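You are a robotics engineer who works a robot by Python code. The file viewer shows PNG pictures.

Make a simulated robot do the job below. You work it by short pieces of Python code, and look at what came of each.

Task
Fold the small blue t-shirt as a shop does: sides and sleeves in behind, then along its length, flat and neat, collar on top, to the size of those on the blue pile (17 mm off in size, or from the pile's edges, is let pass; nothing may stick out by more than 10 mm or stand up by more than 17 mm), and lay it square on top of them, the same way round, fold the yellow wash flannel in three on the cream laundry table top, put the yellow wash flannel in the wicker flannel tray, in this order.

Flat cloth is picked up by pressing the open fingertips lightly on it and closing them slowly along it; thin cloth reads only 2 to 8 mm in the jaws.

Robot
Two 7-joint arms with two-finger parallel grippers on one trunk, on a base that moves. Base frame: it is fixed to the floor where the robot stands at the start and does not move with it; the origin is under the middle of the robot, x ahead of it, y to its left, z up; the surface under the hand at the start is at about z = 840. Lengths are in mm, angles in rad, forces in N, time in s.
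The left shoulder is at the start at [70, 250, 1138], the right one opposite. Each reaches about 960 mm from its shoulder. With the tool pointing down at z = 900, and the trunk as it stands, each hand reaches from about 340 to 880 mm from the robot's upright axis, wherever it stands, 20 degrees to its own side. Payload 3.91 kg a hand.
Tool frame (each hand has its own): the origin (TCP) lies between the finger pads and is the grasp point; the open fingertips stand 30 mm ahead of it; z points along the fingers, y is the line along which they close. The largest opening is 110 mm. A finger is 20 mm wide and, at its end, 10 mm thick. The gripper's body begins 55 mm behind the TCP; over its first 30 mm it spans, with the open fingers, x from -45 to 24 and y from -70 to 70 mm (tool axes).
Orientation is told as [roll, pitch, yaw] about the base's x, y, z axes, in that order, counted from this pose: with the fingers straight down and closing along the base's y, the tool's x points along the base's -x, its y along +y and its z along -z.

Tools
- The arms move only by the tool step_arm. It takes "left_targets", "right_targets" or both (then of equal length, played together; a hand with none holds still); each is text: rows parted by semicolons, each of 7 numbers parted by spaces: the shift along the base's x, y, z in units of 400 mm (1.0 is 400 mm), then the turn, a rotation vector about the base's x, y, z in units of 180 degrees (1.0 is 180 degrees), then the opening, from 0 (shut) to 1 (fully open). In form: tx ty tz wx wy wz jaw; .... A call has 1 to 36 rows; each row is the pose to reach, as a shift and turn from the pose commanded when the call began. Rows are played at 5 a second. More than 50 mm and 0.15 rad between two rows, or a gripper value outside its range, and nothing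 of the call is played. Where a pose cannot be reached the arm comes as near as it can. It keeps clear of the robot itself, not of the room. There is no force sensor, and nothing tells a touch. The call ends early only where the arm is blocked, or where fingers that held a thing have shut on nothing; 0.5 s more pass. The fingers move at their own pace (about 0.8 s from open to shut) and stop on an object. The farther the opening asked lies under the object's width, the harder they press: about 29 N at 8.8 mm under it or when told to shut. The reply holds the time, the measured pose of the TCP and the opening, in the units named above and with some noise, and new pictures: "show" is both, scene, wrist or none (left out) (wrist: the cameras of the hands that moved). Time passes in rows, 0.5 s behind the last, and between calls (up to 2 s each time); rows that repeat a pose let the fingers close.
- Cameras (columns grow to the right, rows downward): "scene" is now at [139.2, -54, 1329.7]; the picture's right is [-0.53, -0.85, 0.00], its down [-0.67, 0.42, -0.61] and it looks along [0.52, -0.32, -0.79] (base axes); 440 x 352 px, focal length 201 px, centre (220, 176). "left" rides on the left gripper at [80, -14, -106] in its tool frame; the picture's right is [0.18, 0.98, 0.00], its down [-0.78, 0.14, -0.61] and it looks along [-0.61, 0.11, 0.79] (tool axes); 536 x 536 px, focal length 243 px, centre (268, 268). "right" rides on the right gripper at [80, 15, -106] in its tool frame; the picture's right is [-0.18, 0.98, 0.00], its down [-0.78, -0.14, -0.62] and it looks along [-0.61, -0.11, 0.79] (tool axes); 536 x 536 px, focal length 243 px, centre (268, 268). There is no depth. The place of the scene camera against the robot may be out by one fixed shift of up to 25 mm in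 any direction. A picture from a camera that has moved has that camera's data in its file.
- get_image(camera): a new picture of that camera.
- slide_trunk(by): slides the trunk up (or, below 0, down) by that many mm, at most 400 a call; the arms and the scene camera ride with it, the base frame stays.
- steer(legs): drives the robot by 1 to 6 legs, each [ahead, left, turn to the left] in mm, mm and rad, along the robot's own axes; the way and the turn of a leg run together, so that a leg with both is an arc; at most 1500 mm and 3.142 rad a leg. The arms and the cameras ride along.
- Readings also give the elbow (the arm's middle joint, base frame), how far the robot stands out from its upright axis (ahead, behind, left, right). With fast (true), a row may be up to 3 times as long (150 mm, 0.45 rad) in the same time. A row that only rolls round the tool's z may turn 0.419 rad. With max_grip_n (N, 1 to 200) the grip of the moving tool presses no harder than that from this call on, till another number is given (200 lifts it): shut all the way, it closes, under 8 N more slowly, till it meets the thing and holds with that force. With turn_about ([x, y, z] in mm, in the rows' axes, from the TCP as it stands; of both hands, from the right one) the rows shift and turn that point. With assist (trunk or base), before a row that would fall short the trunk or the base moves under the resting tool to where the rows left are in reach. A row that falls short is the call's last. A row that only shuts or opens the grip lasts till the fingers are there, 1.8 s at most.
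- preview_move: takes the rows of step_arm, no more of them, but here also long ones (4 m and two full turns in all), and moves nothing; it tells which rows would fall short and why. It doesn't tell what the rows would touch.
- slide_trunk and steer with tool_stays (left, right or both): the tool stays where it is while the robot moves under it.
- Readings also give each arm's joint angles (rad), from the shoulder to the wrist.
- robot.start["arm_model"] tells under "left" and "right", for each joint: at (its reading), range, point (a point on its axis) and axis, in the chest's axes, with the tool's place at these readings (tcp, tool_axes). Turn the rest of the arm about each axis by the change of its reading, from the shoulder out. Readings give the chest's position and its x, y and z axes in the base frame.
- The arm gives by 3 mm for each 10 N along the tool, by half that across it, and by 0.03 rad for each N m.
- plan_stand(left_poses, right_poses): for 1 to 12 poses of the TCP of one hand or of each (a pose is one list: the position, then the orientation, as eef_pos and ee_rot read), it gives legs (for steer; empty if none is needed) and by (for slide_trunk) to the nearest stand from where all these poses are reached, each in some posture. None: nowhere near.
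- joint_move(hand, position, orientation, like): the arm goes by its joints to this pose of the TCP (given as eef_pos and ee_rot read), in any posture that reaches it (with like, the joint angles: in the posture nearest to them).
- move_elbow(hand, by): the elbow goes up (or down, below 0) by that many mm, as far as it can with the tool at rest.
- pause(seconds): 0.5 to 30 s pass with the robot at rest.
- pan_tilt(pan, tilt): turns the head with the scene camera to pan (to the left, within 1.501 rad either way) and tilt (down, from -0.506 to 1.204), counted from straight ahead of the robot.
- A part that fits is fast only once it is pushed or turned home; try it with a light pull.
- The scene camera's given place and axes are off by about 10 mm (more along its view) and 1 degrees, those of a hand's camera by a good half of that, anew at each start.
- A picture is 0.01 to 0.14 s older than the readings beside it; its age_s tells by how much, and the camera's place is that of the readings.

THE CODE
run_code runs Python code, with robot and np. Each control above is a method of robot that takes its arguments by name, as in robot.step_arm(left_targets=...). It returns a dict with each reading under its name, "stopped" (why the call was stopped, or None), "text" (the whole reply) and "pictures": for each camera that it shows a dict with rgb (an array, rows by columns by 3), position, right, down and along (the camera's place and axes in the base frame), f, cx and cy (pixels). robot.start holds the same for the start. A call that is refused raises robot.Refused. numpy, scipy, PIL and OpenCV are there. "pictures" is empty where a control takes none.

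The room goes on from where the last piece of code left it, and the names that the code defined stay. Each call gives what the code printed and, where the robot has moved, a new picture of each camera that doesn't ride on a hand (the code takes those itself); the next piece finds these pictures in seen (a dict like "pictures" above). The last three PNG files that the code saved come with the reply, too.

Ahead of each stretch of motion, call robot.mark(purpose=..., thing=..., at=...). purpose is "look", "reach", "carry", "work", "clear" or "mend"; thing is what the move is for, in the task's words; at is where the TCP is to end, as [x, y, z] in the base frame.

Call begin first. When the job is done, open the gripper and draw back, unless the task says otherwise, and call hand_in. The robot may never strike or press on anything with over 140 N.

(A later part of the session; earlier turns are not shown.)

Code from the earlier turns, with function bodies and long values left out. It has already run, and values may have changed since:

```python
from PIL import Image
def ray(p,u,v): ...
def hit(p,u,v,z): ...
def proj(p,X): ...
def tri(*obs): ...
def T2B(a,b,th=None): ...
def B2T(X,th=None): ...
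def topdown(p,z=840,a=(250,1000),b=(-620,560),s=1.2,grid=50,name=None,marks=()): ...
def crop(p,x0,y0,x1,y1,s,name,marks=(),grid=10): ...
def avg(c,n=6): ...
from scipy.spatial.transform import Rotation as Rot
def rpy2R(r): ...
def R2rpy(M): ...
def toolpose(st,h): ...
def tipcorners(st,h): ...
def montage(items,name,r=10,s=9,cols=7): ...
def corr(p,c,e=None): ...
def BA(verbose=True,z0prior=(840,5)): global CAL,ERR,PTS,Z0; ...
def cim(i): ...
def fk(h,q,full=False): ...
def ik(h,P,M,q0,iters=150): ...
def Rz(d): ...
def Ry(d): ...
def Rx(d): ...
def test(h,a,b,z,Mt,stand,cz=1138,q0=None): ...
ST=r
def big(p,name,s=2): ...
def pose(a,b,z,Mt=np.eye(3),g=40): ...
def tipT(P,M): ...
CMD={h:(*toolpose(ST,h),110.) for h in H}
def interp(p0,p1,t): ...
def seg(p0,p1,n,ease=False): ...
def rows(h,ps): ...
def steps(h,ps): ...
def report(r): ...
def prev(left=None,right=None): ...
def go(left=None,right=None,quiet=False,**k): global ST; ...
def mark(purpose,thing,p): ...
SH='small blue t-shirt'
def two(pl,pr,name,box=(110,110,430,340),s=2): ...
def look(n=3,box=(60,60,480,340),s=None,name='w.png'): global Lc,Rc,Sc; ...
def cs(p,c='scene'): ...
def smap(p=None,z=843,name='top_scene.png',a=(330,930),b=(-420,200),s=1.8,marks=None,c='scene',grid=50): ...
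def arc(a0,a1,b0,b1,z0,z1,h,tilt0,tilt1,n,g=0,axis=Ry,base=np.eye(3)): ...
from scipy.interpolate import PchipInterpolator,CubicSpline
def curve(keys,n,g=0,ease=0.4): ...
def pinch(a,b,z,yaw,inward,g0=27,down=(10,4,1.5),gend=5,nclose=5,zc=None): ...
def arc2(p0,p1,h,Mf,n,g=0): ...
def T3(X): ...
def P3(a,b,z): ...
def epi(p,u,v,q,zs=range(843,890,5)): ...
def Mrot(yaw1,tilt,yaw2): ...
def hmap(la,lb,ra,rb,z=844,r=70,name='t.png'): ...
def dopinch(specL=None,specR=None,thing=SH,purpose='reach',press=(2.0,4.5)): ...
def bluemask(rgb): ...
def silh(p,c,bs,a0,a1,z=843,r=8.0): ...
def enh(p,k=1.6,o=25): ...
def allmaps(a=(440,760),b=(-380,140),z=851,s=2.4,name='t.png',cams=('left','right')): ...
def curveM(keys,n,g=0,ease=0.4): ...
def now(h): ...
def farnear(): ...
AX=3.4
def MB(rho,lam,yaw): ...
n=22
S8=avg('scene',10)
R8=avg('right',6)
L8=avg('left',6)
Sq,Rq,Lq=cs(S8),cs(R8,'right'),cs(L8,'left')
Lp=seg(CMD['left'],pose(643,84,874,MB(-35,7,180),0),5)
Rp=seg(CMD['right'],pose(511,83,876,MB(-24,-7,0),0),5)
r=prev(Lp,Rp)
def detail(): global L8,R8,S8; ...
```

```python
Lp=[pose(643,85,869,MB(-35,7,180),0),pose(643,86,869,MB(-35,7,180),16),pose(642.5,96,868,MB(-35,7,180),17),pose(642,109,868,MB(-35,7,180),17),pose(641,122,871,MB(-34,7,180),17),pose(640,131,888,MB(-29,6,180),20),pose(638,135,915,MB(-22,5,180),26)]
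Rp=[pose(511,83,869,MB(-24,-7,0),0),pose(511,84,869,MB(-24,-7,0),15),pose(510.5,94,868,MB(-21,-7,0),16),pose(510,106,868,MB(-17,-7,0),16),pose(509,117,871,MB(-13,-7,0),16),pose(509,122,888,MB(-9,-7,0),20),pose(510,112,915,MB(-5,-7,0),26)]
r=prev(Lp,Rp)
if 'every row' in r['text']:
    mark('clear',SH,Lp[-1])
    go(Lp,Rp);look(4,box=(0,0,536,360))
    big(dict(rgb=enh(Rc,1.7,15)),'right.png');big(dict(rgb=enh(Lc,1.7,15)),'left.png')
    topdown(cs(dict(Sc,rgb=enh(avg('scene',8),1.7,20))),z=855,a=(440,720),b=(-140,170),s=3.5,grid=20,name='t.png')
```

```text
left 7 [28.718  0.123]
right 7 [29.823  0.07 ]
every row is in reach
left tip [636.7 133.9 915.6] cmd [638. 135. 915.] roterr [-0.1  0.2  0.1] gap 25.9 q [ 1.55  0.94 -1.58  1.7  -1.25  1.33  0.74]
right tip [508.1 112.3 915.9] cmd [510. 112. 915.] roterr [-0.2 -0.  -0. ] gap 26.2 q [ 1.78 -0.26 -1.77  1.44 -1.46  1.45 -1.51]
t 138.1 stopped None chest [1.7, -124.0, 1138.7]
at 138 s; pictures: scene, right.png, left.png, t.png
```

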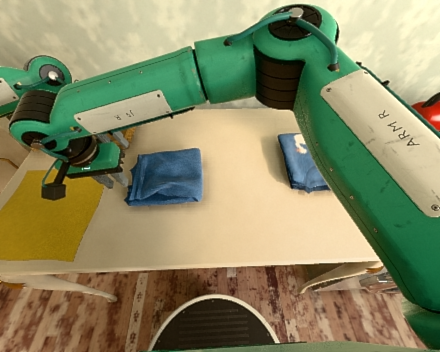

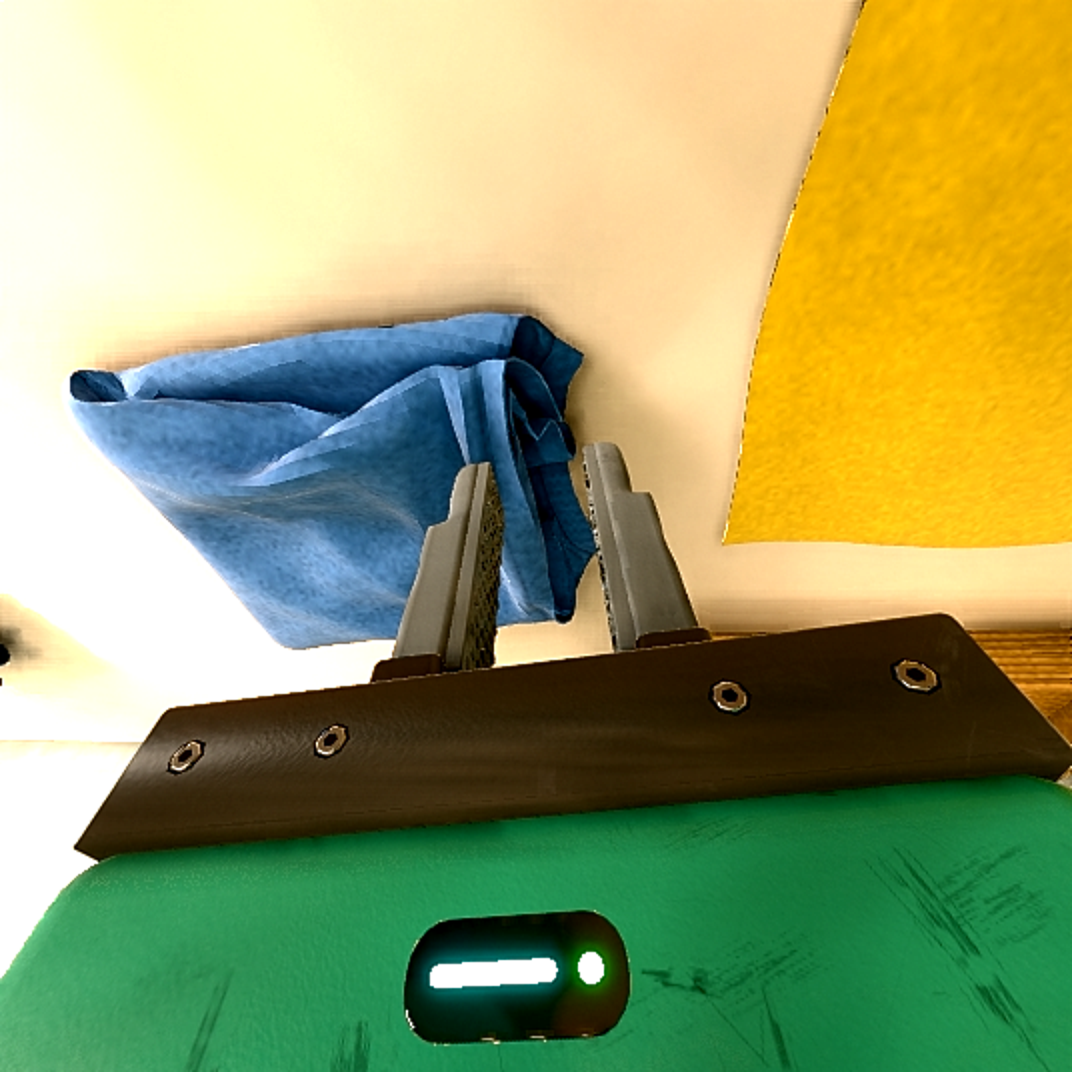

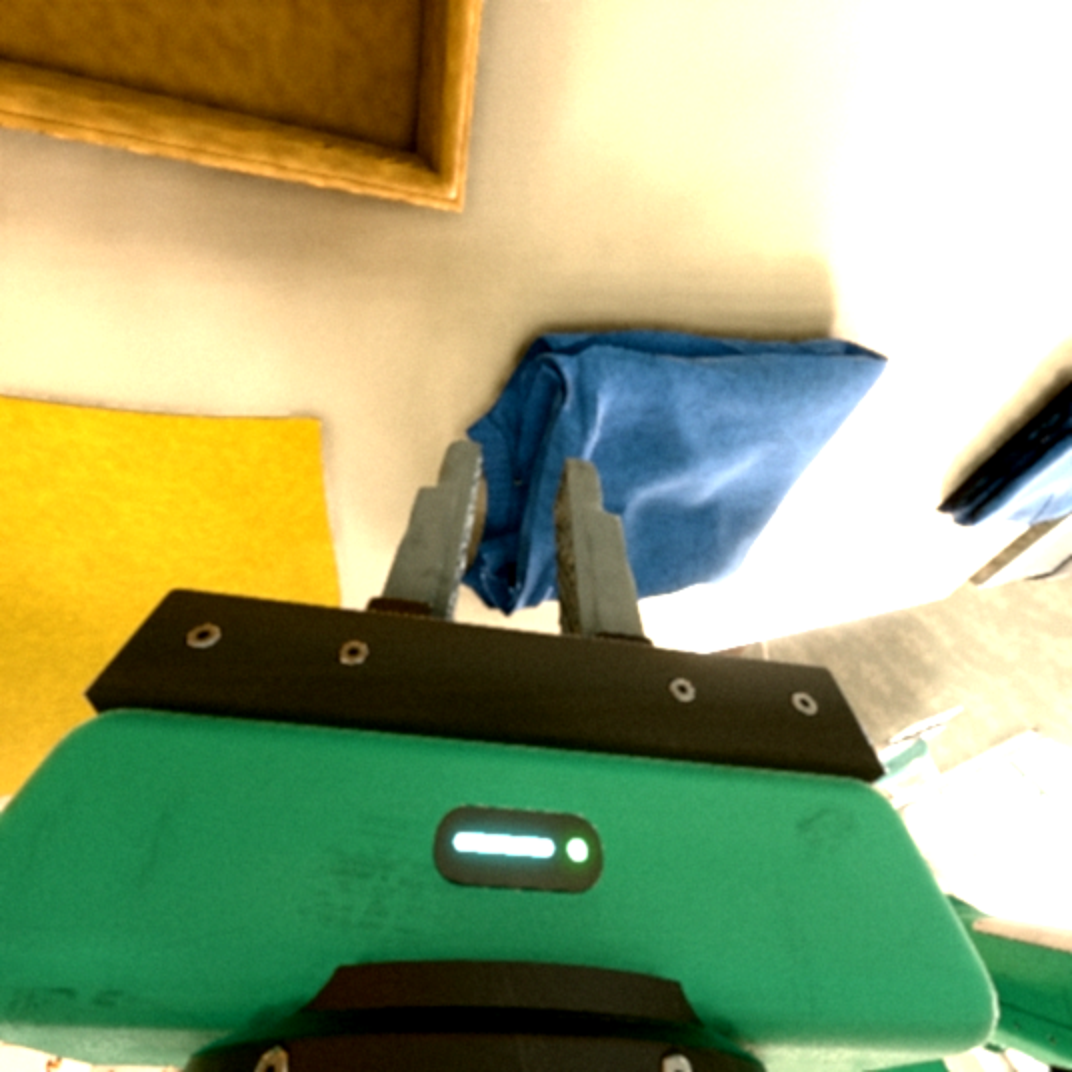

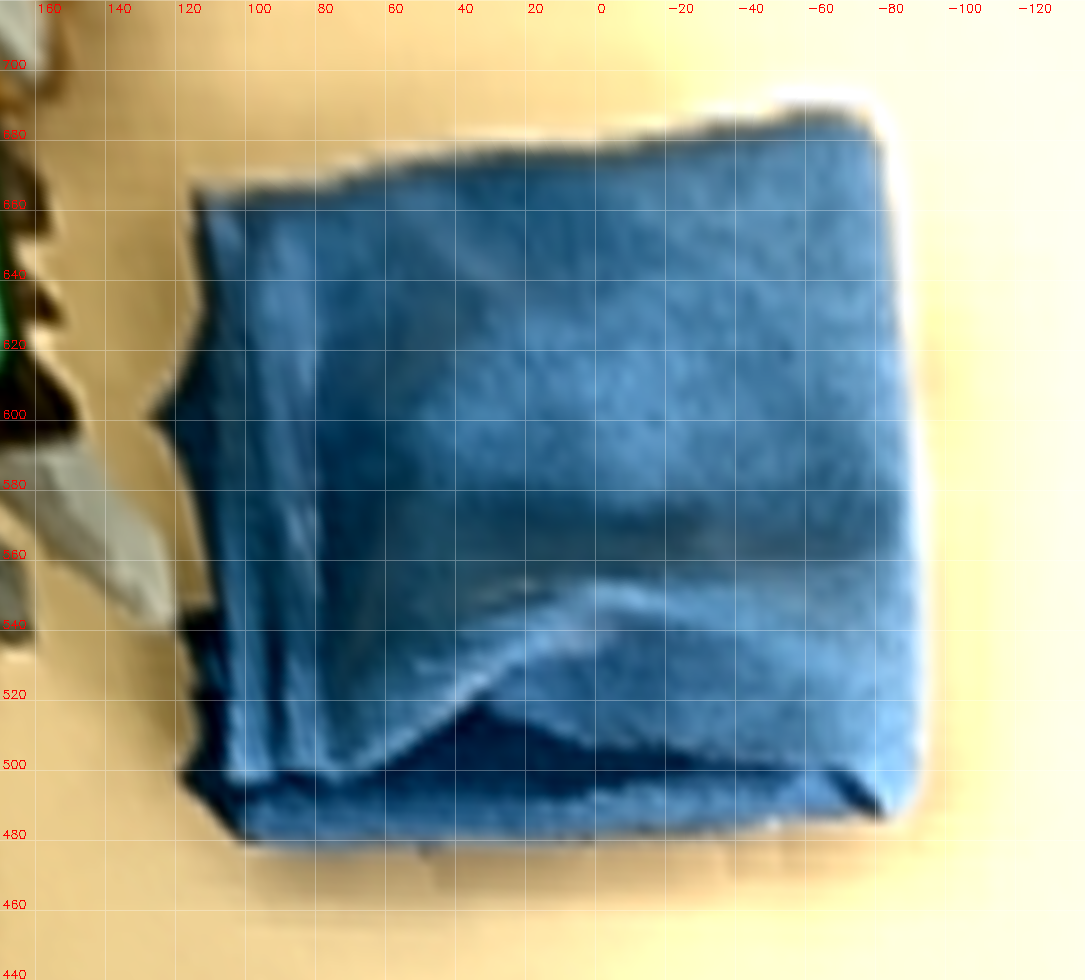

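```python
def timed(keys,n):
    "keys rows: (row, a,b,z, rho,lam,yaw, gap) ; smooth in time"
    K=np.array(keys,float);f=PchipInterpolator(K[:,0],K[:,1:],axis=0)
    lin=lambda j:np.interp(np.arange(1,n+1),K[:,0],K[:,j])
    V=f(np.arange(1,n+1));V[:,5]=lin(6)
    return [pose(v[0],v[1],v[2],MB(v[3],v[4],v[5]),v[6]) for v in V]
n=27
Rp=timed([(0,510,112,915,-5,-7,0,26),(2,512,70,922,-4,-6,0,27),(8,545,-105,932,2,0,-46,32),(16,640,-115,930,8,6,-107,36),(22,654,-80,915,13,10,-153,38),(26,654,-68,898,15,10,-180,38),(27,654,-68,895,15,10,-180,38)],n)
Lp=timed([(0,638,135,915,-22,5,180,26),(5,625,138,922,-15,3,180,28),(14,525,115,925,-2,-6,180,33),(21,514,0,918,9,-10,180,38),(27,514,-76,895,15,-10,180,38)],n)
r=prev(Lp,Rp)
if 'every row' in r['text']:
    mark('reach',SH,Lp[-1])
    go(Lp,Rp);look(4,box=(0,0,536,360))
    hmap(530,-60,640,-60,z=856,r=60)
```

```text
left 27 [21.331  0.032]
right 27 [39.13   0.138]
every row is in reach
left tip [512.6 -75.8 895.1] cmd [514. -76. 895.] roterr [0.1 0.1 0.1] gap 37.9 q [ 1.68  0.26 -1.77  2.   -1.66  1.67  1.75]
right tip [652.5 -67.4 896.1] cmd [654. -68. 895.] roterr [0.2 0.  0.1] gap 38.2 q [ 1.74  0.24 -1.9   1.39 -1.05  1.19  0.93]
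t 144.7 stopped None chest [1.0, -126.2, 1137.7]
at 145 s; pictures: scene, t.png
```

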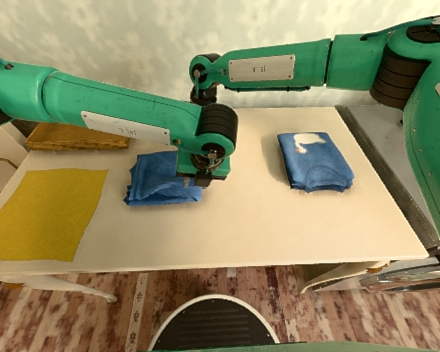

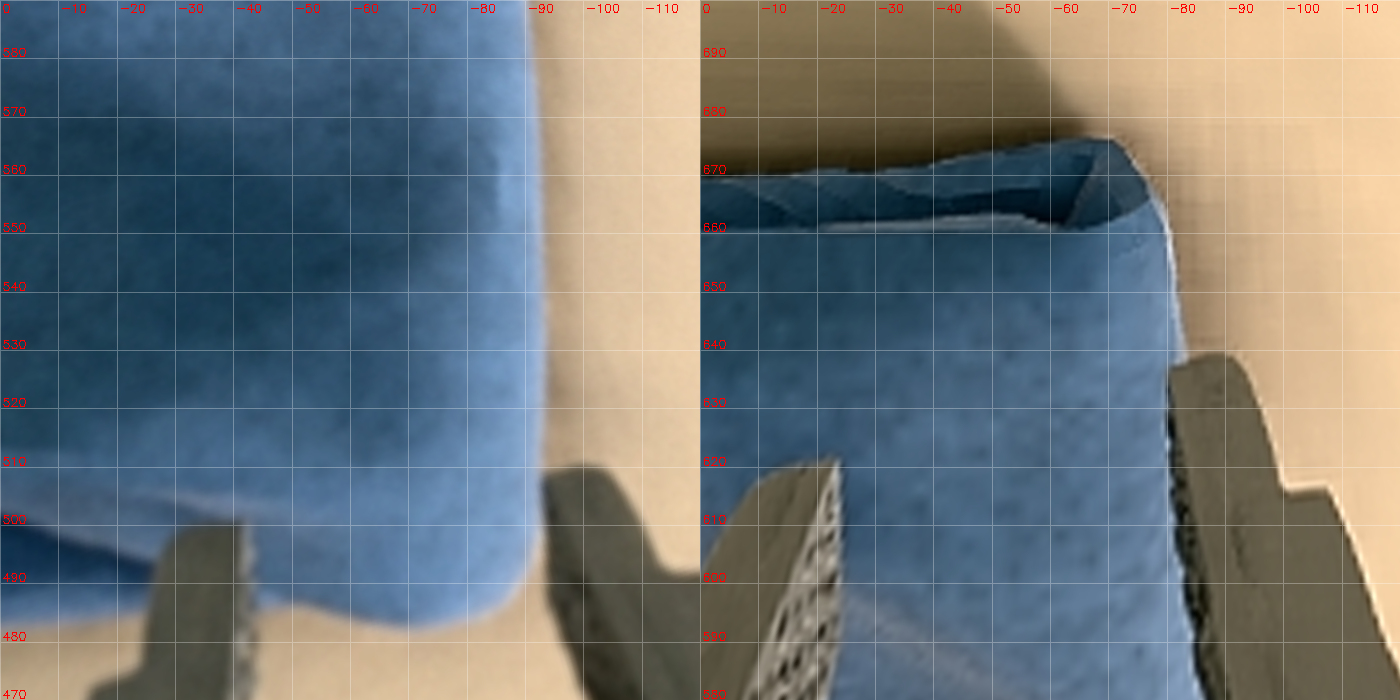

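```python
def MC(ax,rho,lam): return Rz(ax)@Rx(rho)@Ry(lam)@Rz(180)
for stand in [(85,-270,0.9)]:
    ql=ST['left_joint angles'];qr=ST['right_joint angles']
    for nm,c,z,ax,rho in [('pick',(584,-72),853,3.4,15),('up',(584,-72),1090,3.4,0),('mid',(540,-260),1095,-45,0),('front',(495,-440),1050,-87.7,0),('place',(715,-430),893,-87.7,-30)]:
        u=Rz(ax)@[1,0,0]
        for h,s,q0 in (('left',-1,ql),('right',1,qr)):
            M=MC(ax,rho,10*s);tip=np.array([c[0],c[1],z])+70*s*u;tcp=tip+30*M[:,2]
            print(nm,test(h,*[round(v) for v in tcp],M,stand,q0=q0))
```

```text
pick l (509, -84, 882) e=0,0.00 q=[ 1.68  0.67 -1.94  2.29 -1.85  1.57  1.66] elb=[ 390.  485. 1168.]
pick r (660, -75, 882) e=0,0.00 q=[ 1.47 -0.08 -1.64  1.13 -1.36  1.31  1.1 ] elb=[ 461. -199. 1100.]
up l (509, -76, 1120) e=0,0.00 q=[ 2.13  0.87 -1.67  2.24 -1.25  1.58  1.41] elb=[ 298.  544. 1283.]
up r (659, -68, 1120) e=0,0.00 q=[ 1.95 -0.27 -1.73  0.85 -0.97  1.71  1.06] elb=[ 420. -125. 1278.]
mid l (487, -207, 1125) e=0,0.00 q=[ 2.08  0.57 -1.57  2.17 -1.19  1.43  0.81] elb=[ 368.  451. 1309.]
mid r (593, -313, 1125) e=0,0.00 q=[ 2.08  0.48 -1.76  1.76 -0.96  1.47  2.02] elb=[ 385. -417. 1313.]
front l (492, -365, 1080) e=0,0.00 q=[ 1.95  0.17 -1.59  1.9  -1.23  1.32  0.17] elb=[ 434.  300. 1287.]
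front r (498, -515, 1080) e=0,0.00 q=[ 2.07  1.15 -1.73  2.26 -1.14  1.52  2.66] elb=[ 227. -606. 1223.]
place l (727, -354, 919) e=0,0.00 q=[ 1.52 -0.09 -1.69  0.72 -1.01  1.68 -0.69] elb=[ 462.  195. 1119.]
place r (733, -505, 919) e=0,0.00 q=[ 1.65  0.56 -1.91  1.13 -0.97  1.71  2.11] elb=[ 415. -444. 1162.]
at 145 s; pictures: none, as the robot has not moved
```

```python
mark('reach',SH,CMD['left'])
hd=ST['robot x, y, heading'][2];cur=np.array(ST['robot x, y, heading'][:2])
dv=Rot.from_euler('z',-hd).as_matrix()[:2,:2]@(T2B(85,-270)-cur);print(dv)
ST=robot.steer(legs=[[float(dv[0]),float(dv[1]),0]],tool_stays='both')
print(ST['text']);report(ST)
look(4,box=(0,0,536,360));hmap(530,-60,640,-60,z=856,r=60);big(Sc,'scene.png',3)
```

```text
[  30.66618903 -158.39692435]
t: 148.6
left_eef_pos: [426.9, -287.5, 924.2]
left_ee_rot: [-0.264, 0.166, 2.73]
left_finger_gap: 37.9
left_joint angles: [1.719, 0.707, -1.831, 2.316, -1.754, 1.646, 1.63]
left_elbow: [511.1, 17.1, 1180.0]
right_eef_pos: [567.4, -342.1, 924.6]
right_ee_rot: [-0.267, -0.173, 2.817]
right_finger_gap: 38.2
right_joint angles: [1.7, -0.101, -1.859, 1.15, -1.042, 1.192, 1.054]
right_elbow: [308.0, -642.9, 1184.0]
trunk travel left (down, up): [-573.0, 367.0]
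robot x, y, heading: [-37.6, -282.0, -0.414]
stands out: [710.0, 290.0, 570.0, 310.0]
chest position: [-34.6, -282.8, 1138.0]
chest axes: [[0.9155, -0.4023, -0.0041], [0.4023, 0.9155, -0.0009], [0.0042, -0.0008, 1.0]]
head pan, tilt: [-0.052, 0.911]
left tip [512.6 -74.9 895.6] cmd [514. -76. 895.] roterr [-0.1  0.1  0.3] gap 37.9 q [ 1.72  0.71 -1.83  2.32 -1.75  1.65  1.63]
right tip [652.6 -66.4 896.1] cmd [654. -68. 895.] roterr [0.  0.3 0.1] gap 38.2 q [ 1.7  -0.1  -1.86  1.15 -1.04  1.19  1.05]
t 148.6 stopped None chest [-34.6, -282.8, 1138.0]
at 149 s; pictures: scene, t.png, scene.png
```

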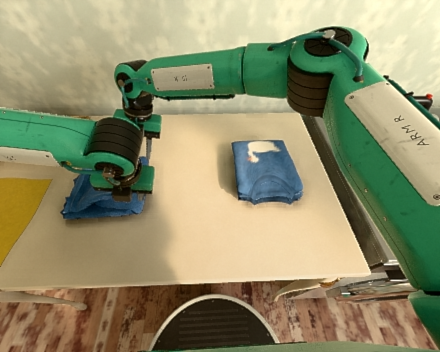

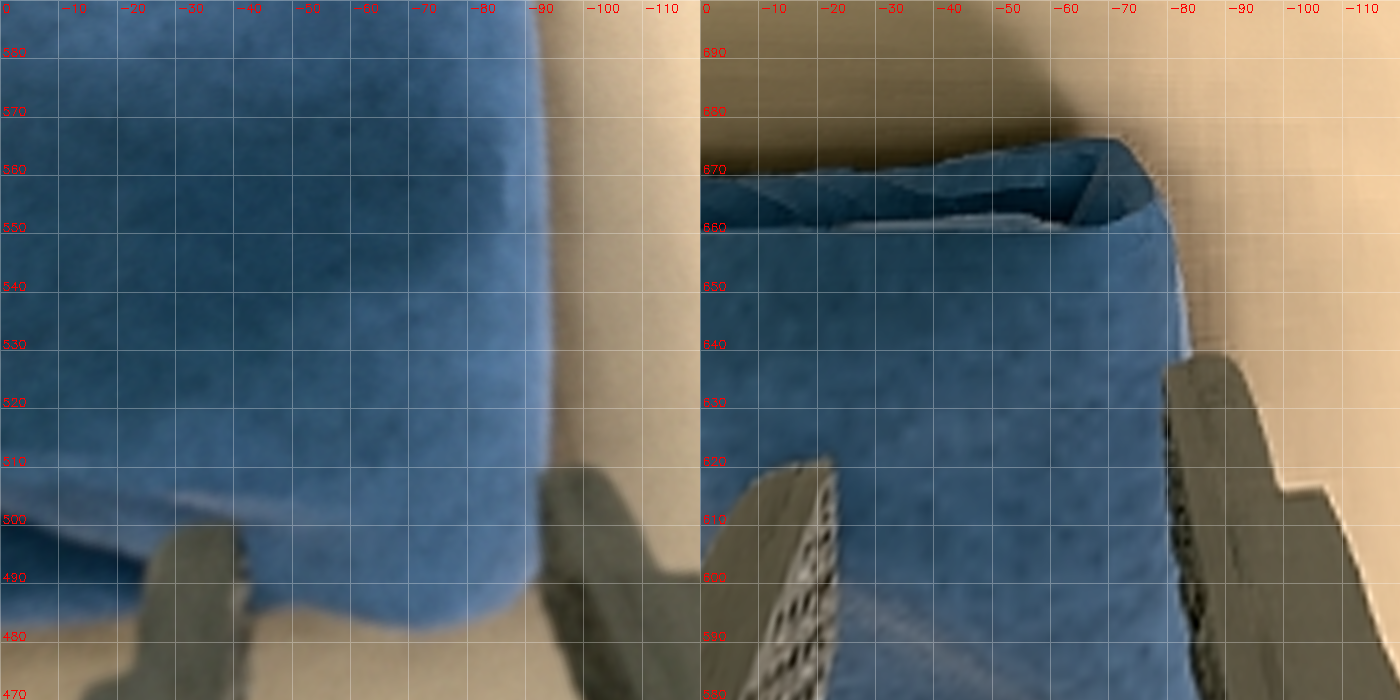

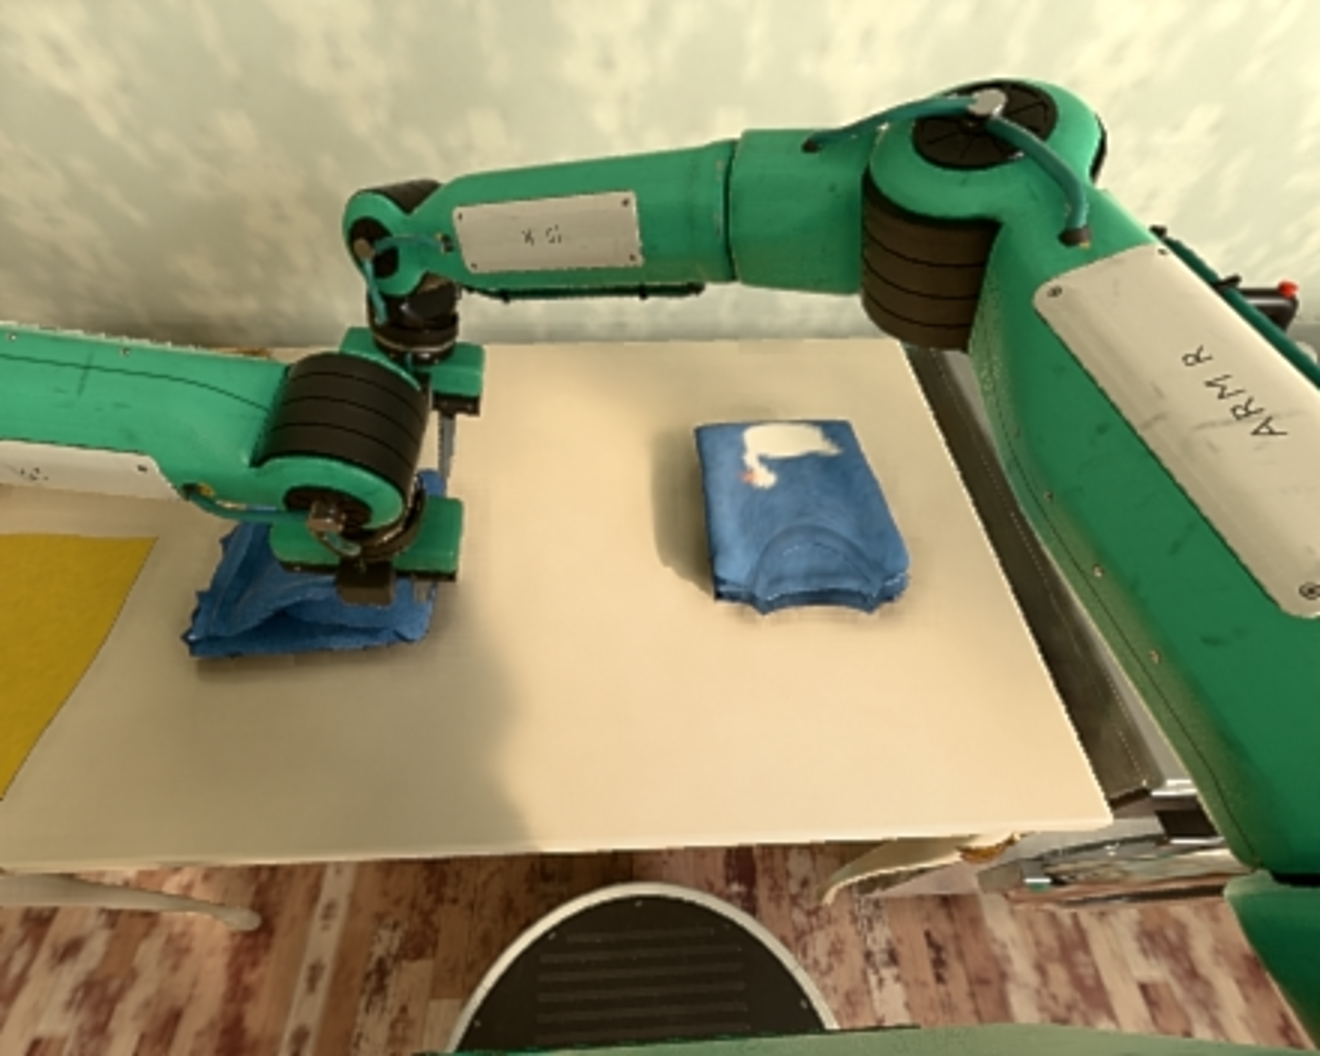

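```python
Spile=avg('scene',12)
dopinch(dict(a=514,b=-80.5,z=849.5,yaw=MB(15,-10,180),inward=90+AX,g0=38,gend=9,nclose=6,down=(30,16,7,2)),
        dict(a=654,b=-70,z=850,yaw=MB(15,10,-180),inward=90+AX,g0=38,gend=9,nclose=6,down=(30,16,7,2)),press=(1.8,5))
look();crop(enh(Sc,1.7,20),50,130,180,235,9,'c1.png');
```

```text
left tip [512.3 -79.  850.7] cmd [514.  -80.5 849.5] roterr [-0.1  0.1  0.3] gap 37.9 q [ 1.63  0.68 -1.88  2.29 -1.87  1.61  1.66]
right tip [652.6 -67.7 853.3] cmd [654. -70. 850.] roterr [0.1 0.1 0.1] gap 38.1 q [ 1.64 -0.11 -1.89  1.14 -1.08  1.14  1.04]
t 149.8 stopped None chest [-34.9, -282.3, 1138.2]
left pressed by 1.2
right pressed by 3.3
left tip [511.8 -65.2 850.9] cmd [513.1 -66.  847. ] roterr [-0.3 -0.1  0.3] gap 7.9 q [ 1.63  0.73 -1.89  2.31 -1.89  1.6   1.63]
right tip [651.9 -53.5 853.4] cmd [653.1 -55.5 850. ] roterr [0.3 0.4 0.1] gap 8.2 q [ 1.63 -0.14 -1.88  1.09 -1.07  1.16  1.03]
t 152.2 stopped None chest [-35.4, -282.4, 1138.1]
at 152 s; pictures: scene, w.png, c1.png
```

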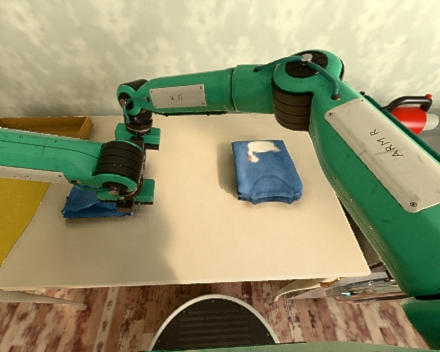

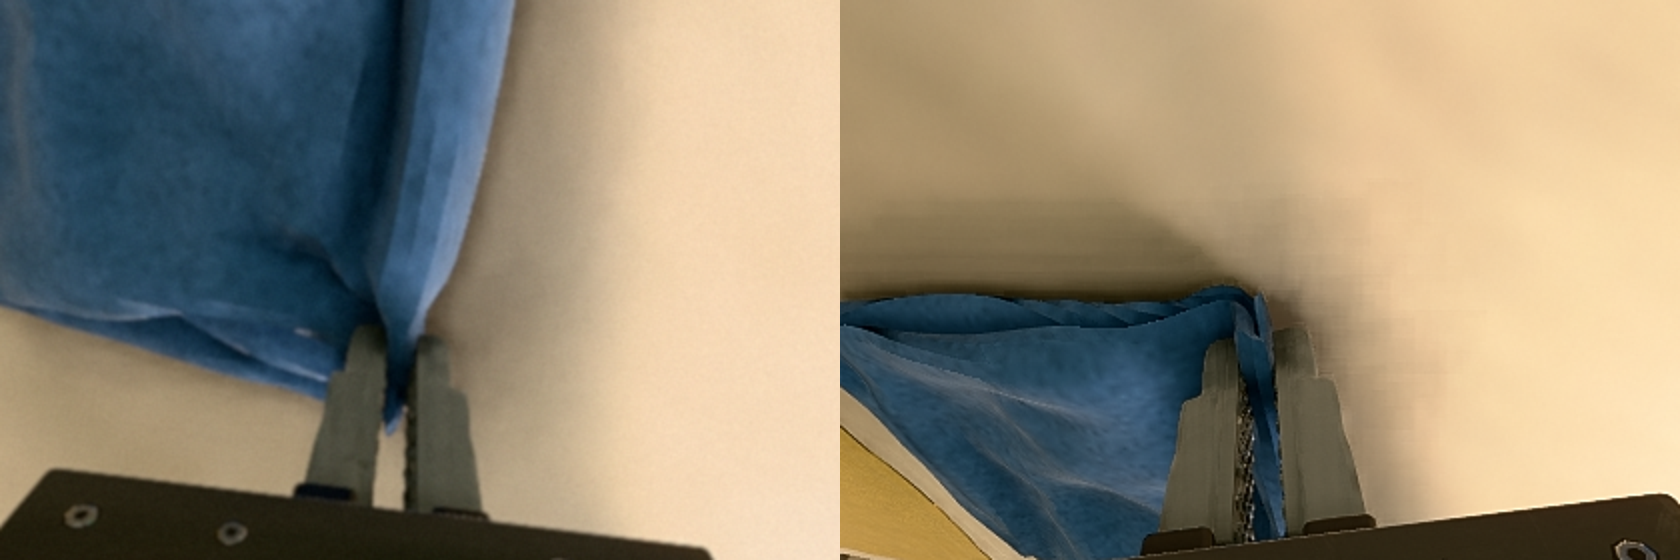

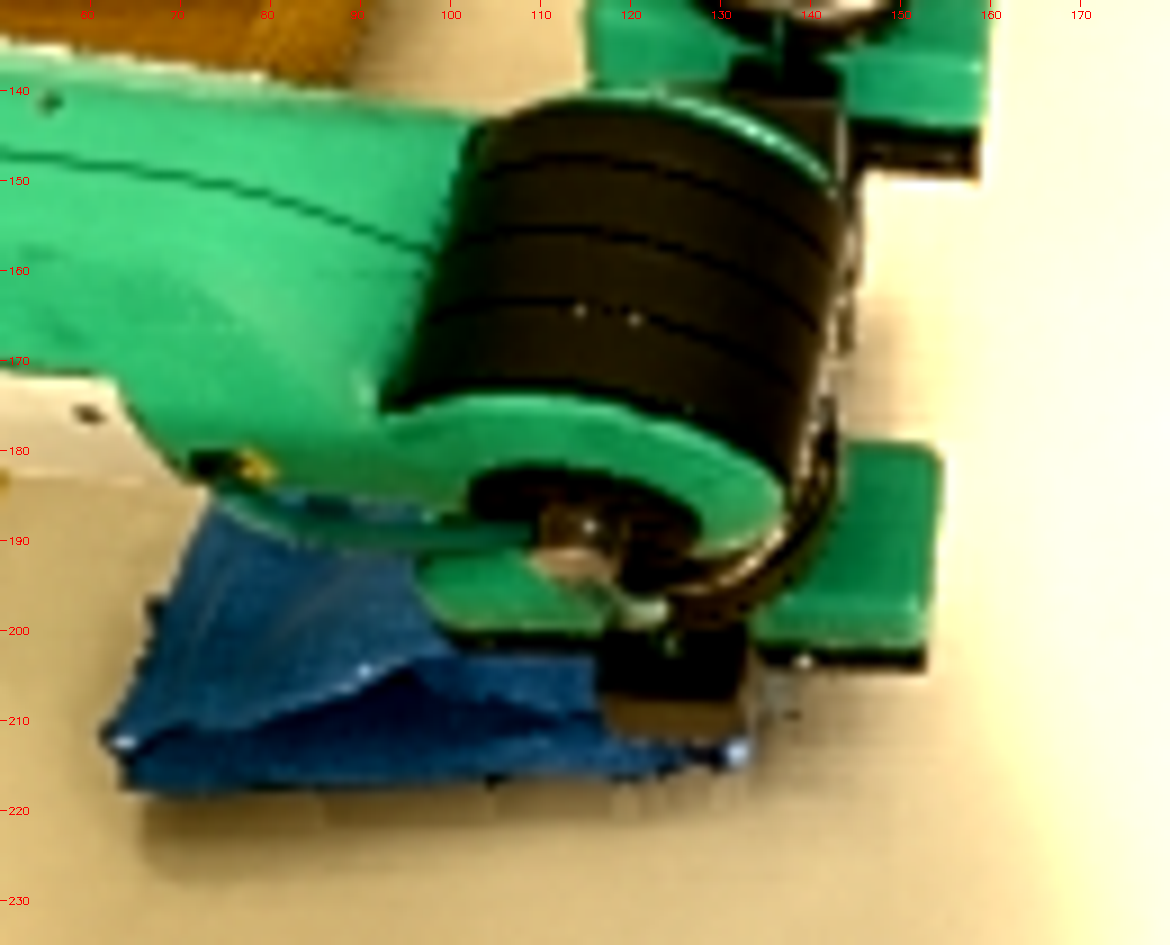

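```python
HALF=70.2
def pair(ca,cb,z,ax,rho,g=0,half=None,lam=10):
    half=HALF if half is None else half
    u=Rz(ax)@[1,0,0];us=Rz(ax+0.9)@[1,0,0]
    return [pose(ca+s*half*us[0],cb+s*half*us[1],z+(0 if s<0 else 1.5),MC(ax,rho,lam*s),g) for s in(-1,1)]
def pairpath(keys,n,g=0):
    K=np.array(keys,float);f=PchipInterpolator(K[:,0],K[:,1:],axis=0)
    P=[pair(*v[:5],g=(v[5] if len(v)>5 else g)) for v in f(np.arange(1,n+1))]
    return [p[0] for p in P],[p[1] for p in P]
Lp,Rp=pairpath([(0,583.1,-60.7,849,3.4,15),(1,583,-60,859,3.4,14),(5,581,-40,935,3.4,6),(9,579,-25,1020,3.4,0),(13,572,-50,1085,-4,0),(17,548,-150,1102,-27,0),(22,508,-300,1102,-58,0),(27,478,-415,1092,-83,0),(30,474,-440,1082,-87.7,0)],30)
r=prev(Lp,Rp)
```

```text
left 30 [25.513  0.116]
right 30 [40.48   0.116]
every row is in reach
at 152 s; pictures: scene
```

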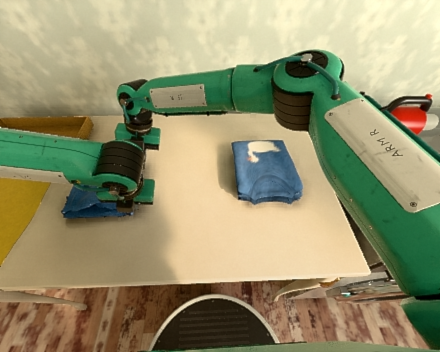

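```python
Lp,Rp=pairpath([(0,583.1,-60.7,849,3.4,15),(1,583,-60,859,3.4,14),(5,581,-40,935,3.4,6),(9,579,-25,1020,3.4,0),(13,572,-50,1085,-4,0),(18,548,-150,1102,-27,0),(24,508,-300,1102,-58,0),(30,478,-415,1092,-83,0),(34,474,-440,1082,-87.7,0)],34)
r=prev(Lp,Rp)
if 'every row' in r['text']:
    mark('carry',SH,Lp[-1])
    go(Lp,Rp)
    look(3,box=(0,0,536,360));big(Sc,'scene.png',3);big(Rc,'right.png');big(Lc,'left.png')
```

```text
left 34 [23.036  0.094]
right 34 [33.93   0.094]
every row is in reach
left tip [ 469.  -369.2 1082.8] cmd [ 470.1 -369.9 1082. ] roterr [0.2 0.2 0.1] gap 6.8 q [ 1.87  0.17 -1.4   1.93 -1.26  1.5   0.26]
right tip [ 477.3 -508.8 1084.2] cmd [ 477.9 -510.1 1083.5] roterr [-0.1 -0.1  0.1] gap 7.3 q [ 2.38  1.12 -1.95  2.28 -1.01  1.48  2.66]
t 160.2 stopped None chest [-36.6, -284.7, 1138.0]
at 160 s; pictures: scene, scene.png, right.png, left.png
```

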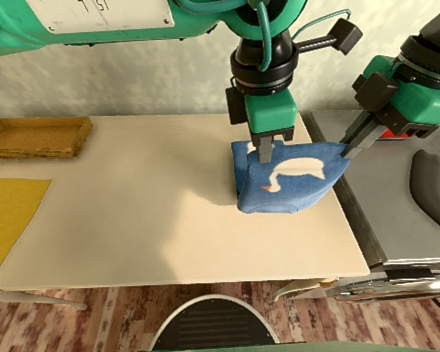

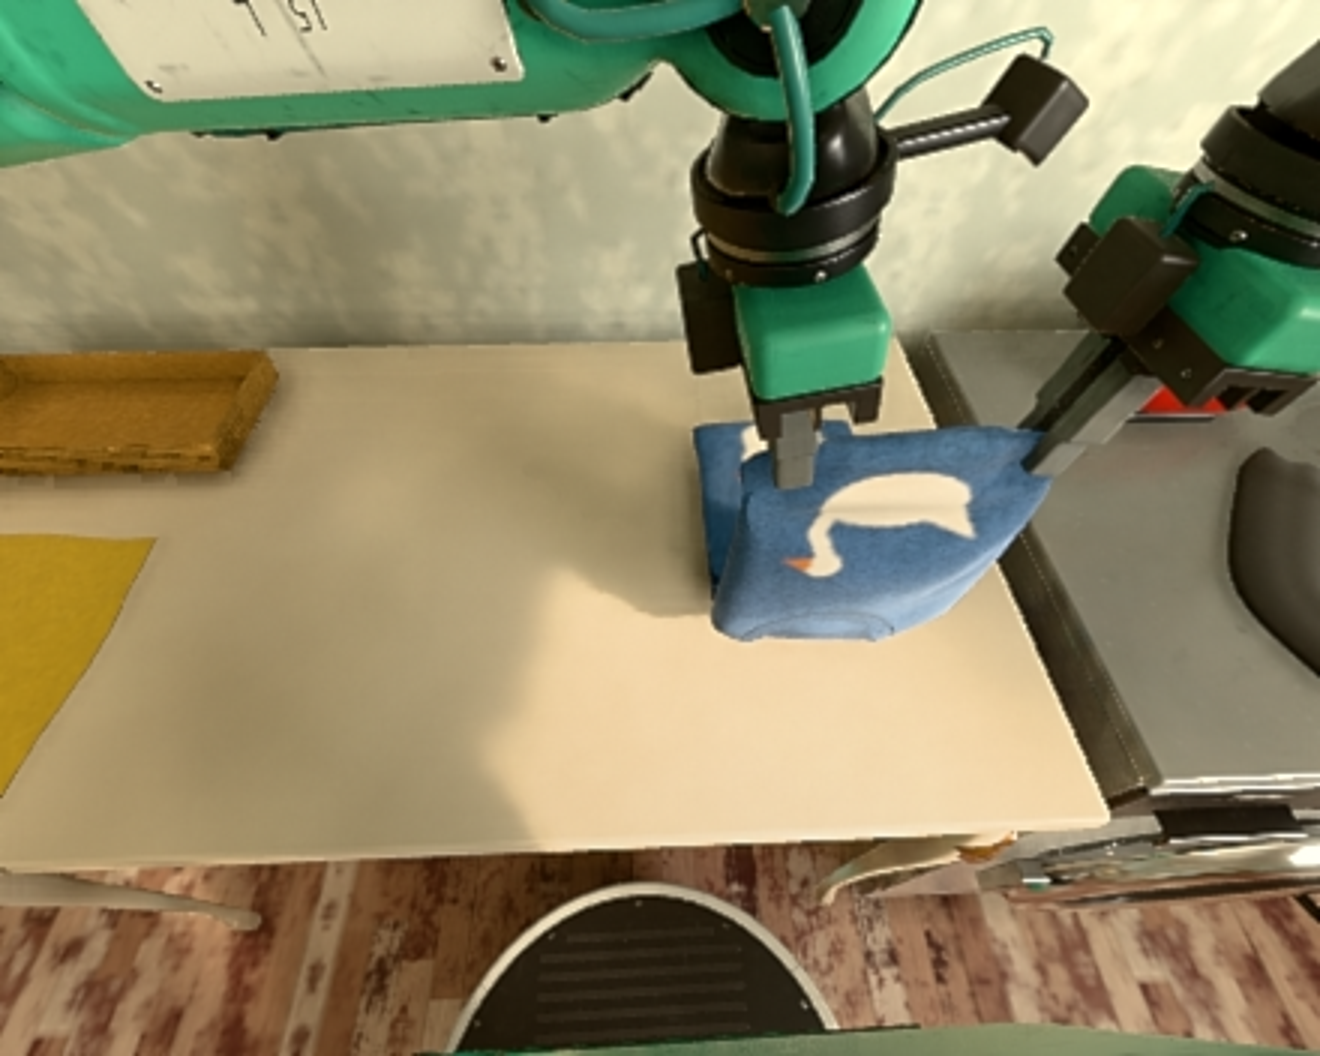

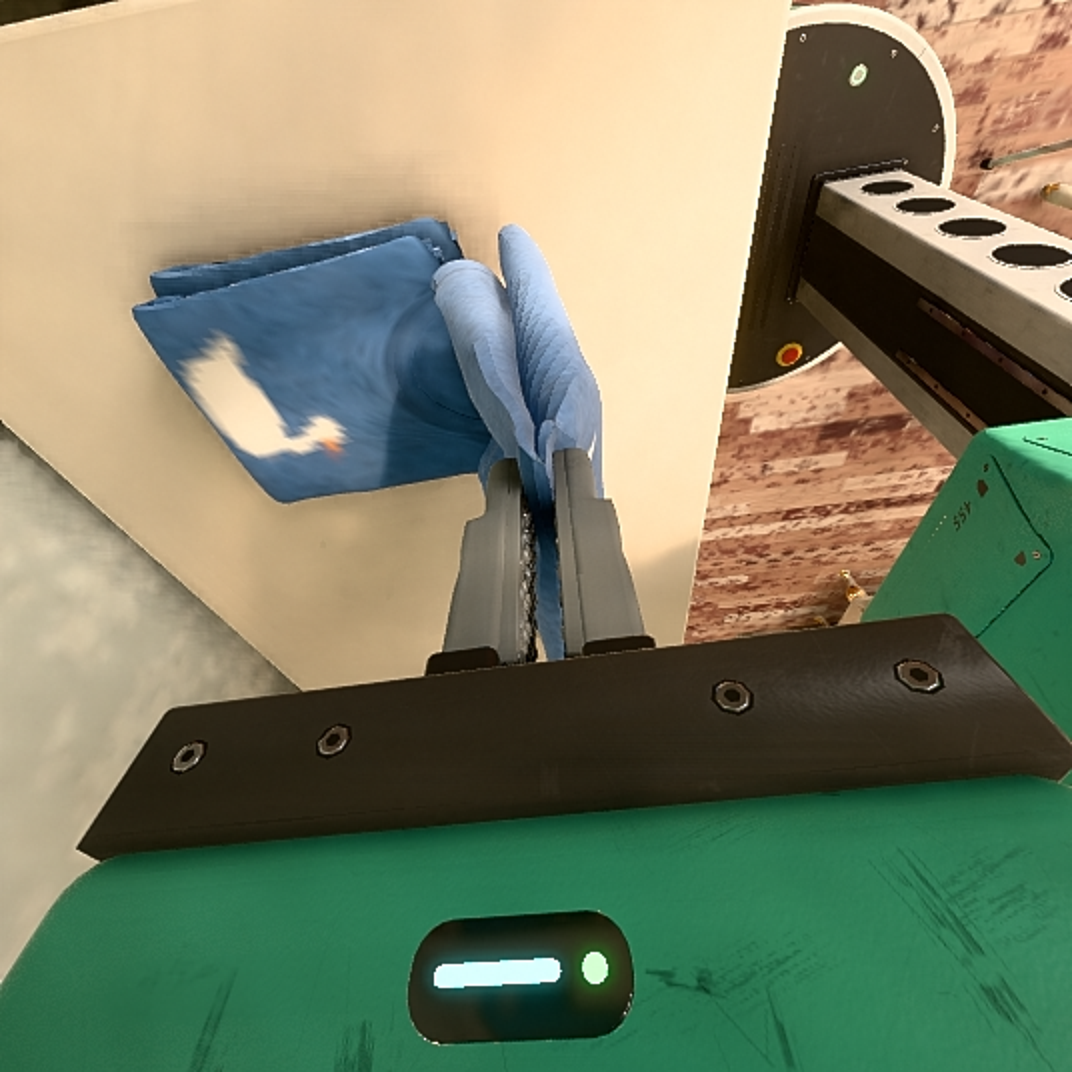

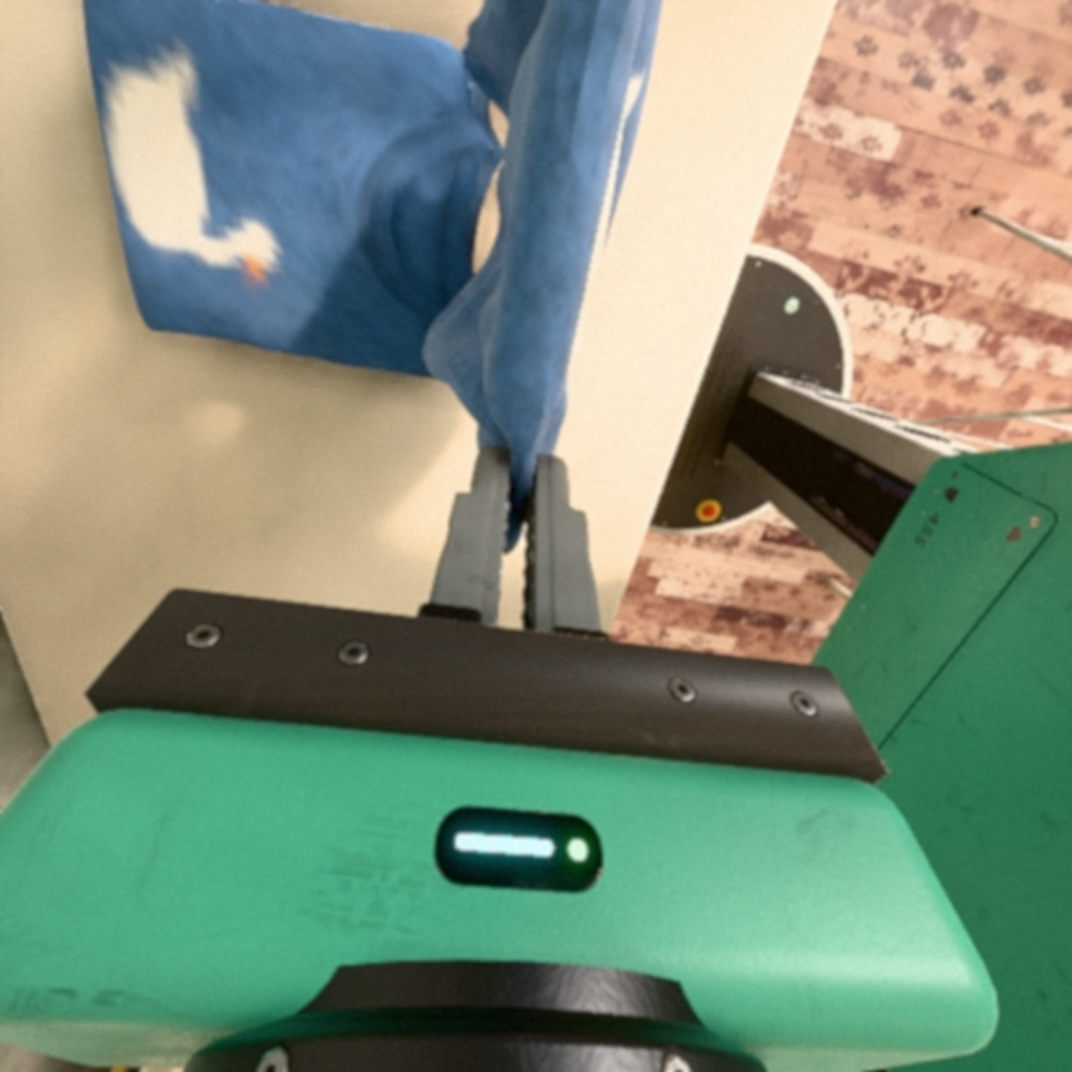

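```python
S8=avg('scene',10);R8=avg('right',5);L8=avg('left',5)
Sq,Rq,Lq=cs(S8),cs(R8,'right'),cs(L8,'left')
m=[];m2=[]
for u,v in [(255,113),(218,140),(235,130)]:
    print((u,v),[T3(hit(Rq,u,v,z)).tolist() for z in (870,890,910,930)])
    m+=epi(Rq,u,v,Sq,range(870,951,20));m2+=epi(Rq,u,v,Lq,range(870,951,20))
for u,v in [(247,213.3),(292,213.3),(238,205)]:
    print('S',(u,v),[T3(hit(Sq,u,v,z)).tolist() for z in (870,890,910,930)])
crop(enh(S8,1.3,10),220,125,370,230,9,'c1.png',marks=m)
crop(R8,180,90,330,280,5,'c2.png')
crop(L8,180,0,340,280,4,'c3.png',marks=m2);
```

```text
(255, 113) [[485.7, -520.1, 870.0], [484.8, -525.4, 890.0], [483.8, -530.6, 910.0], [482.9, -535.9, 930.0]]
(218, 140) [[536.5, -497.8, 870.0], [532.4, -504.4, 890.0], [528.4, -511.0, 910.0], [524.3, -517.7, 930.0]]
(235, 130) [[512.9, -505.8, 870.0], [510.3, -512.0, 890.0], [507.7, -518.1, 910.0], [505.1, -524.2, 930.0]]
S (247, 213.3) [[472.8, -368.1, 870.0], [462.9, -364.8, 890.0], [453.1, -361.4, 910.0], [443.2, -358.1, 930.0]]
S (292, 213.3) [[469.2, -481.5, 870.0], [459.5, -473.3, 890.0], [449.7, -465.0, 910.0], [440.0, -456.7, 930.0]]
S (238, 205) [[497.1, -347.5, 870.0], [486.1, -345.1, 890.0], [475.2, -342.6, 910.0], [464.3, -340.1, 930.0]]
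at 160 s; pictures: c1.png, c2.png, c3.png
```

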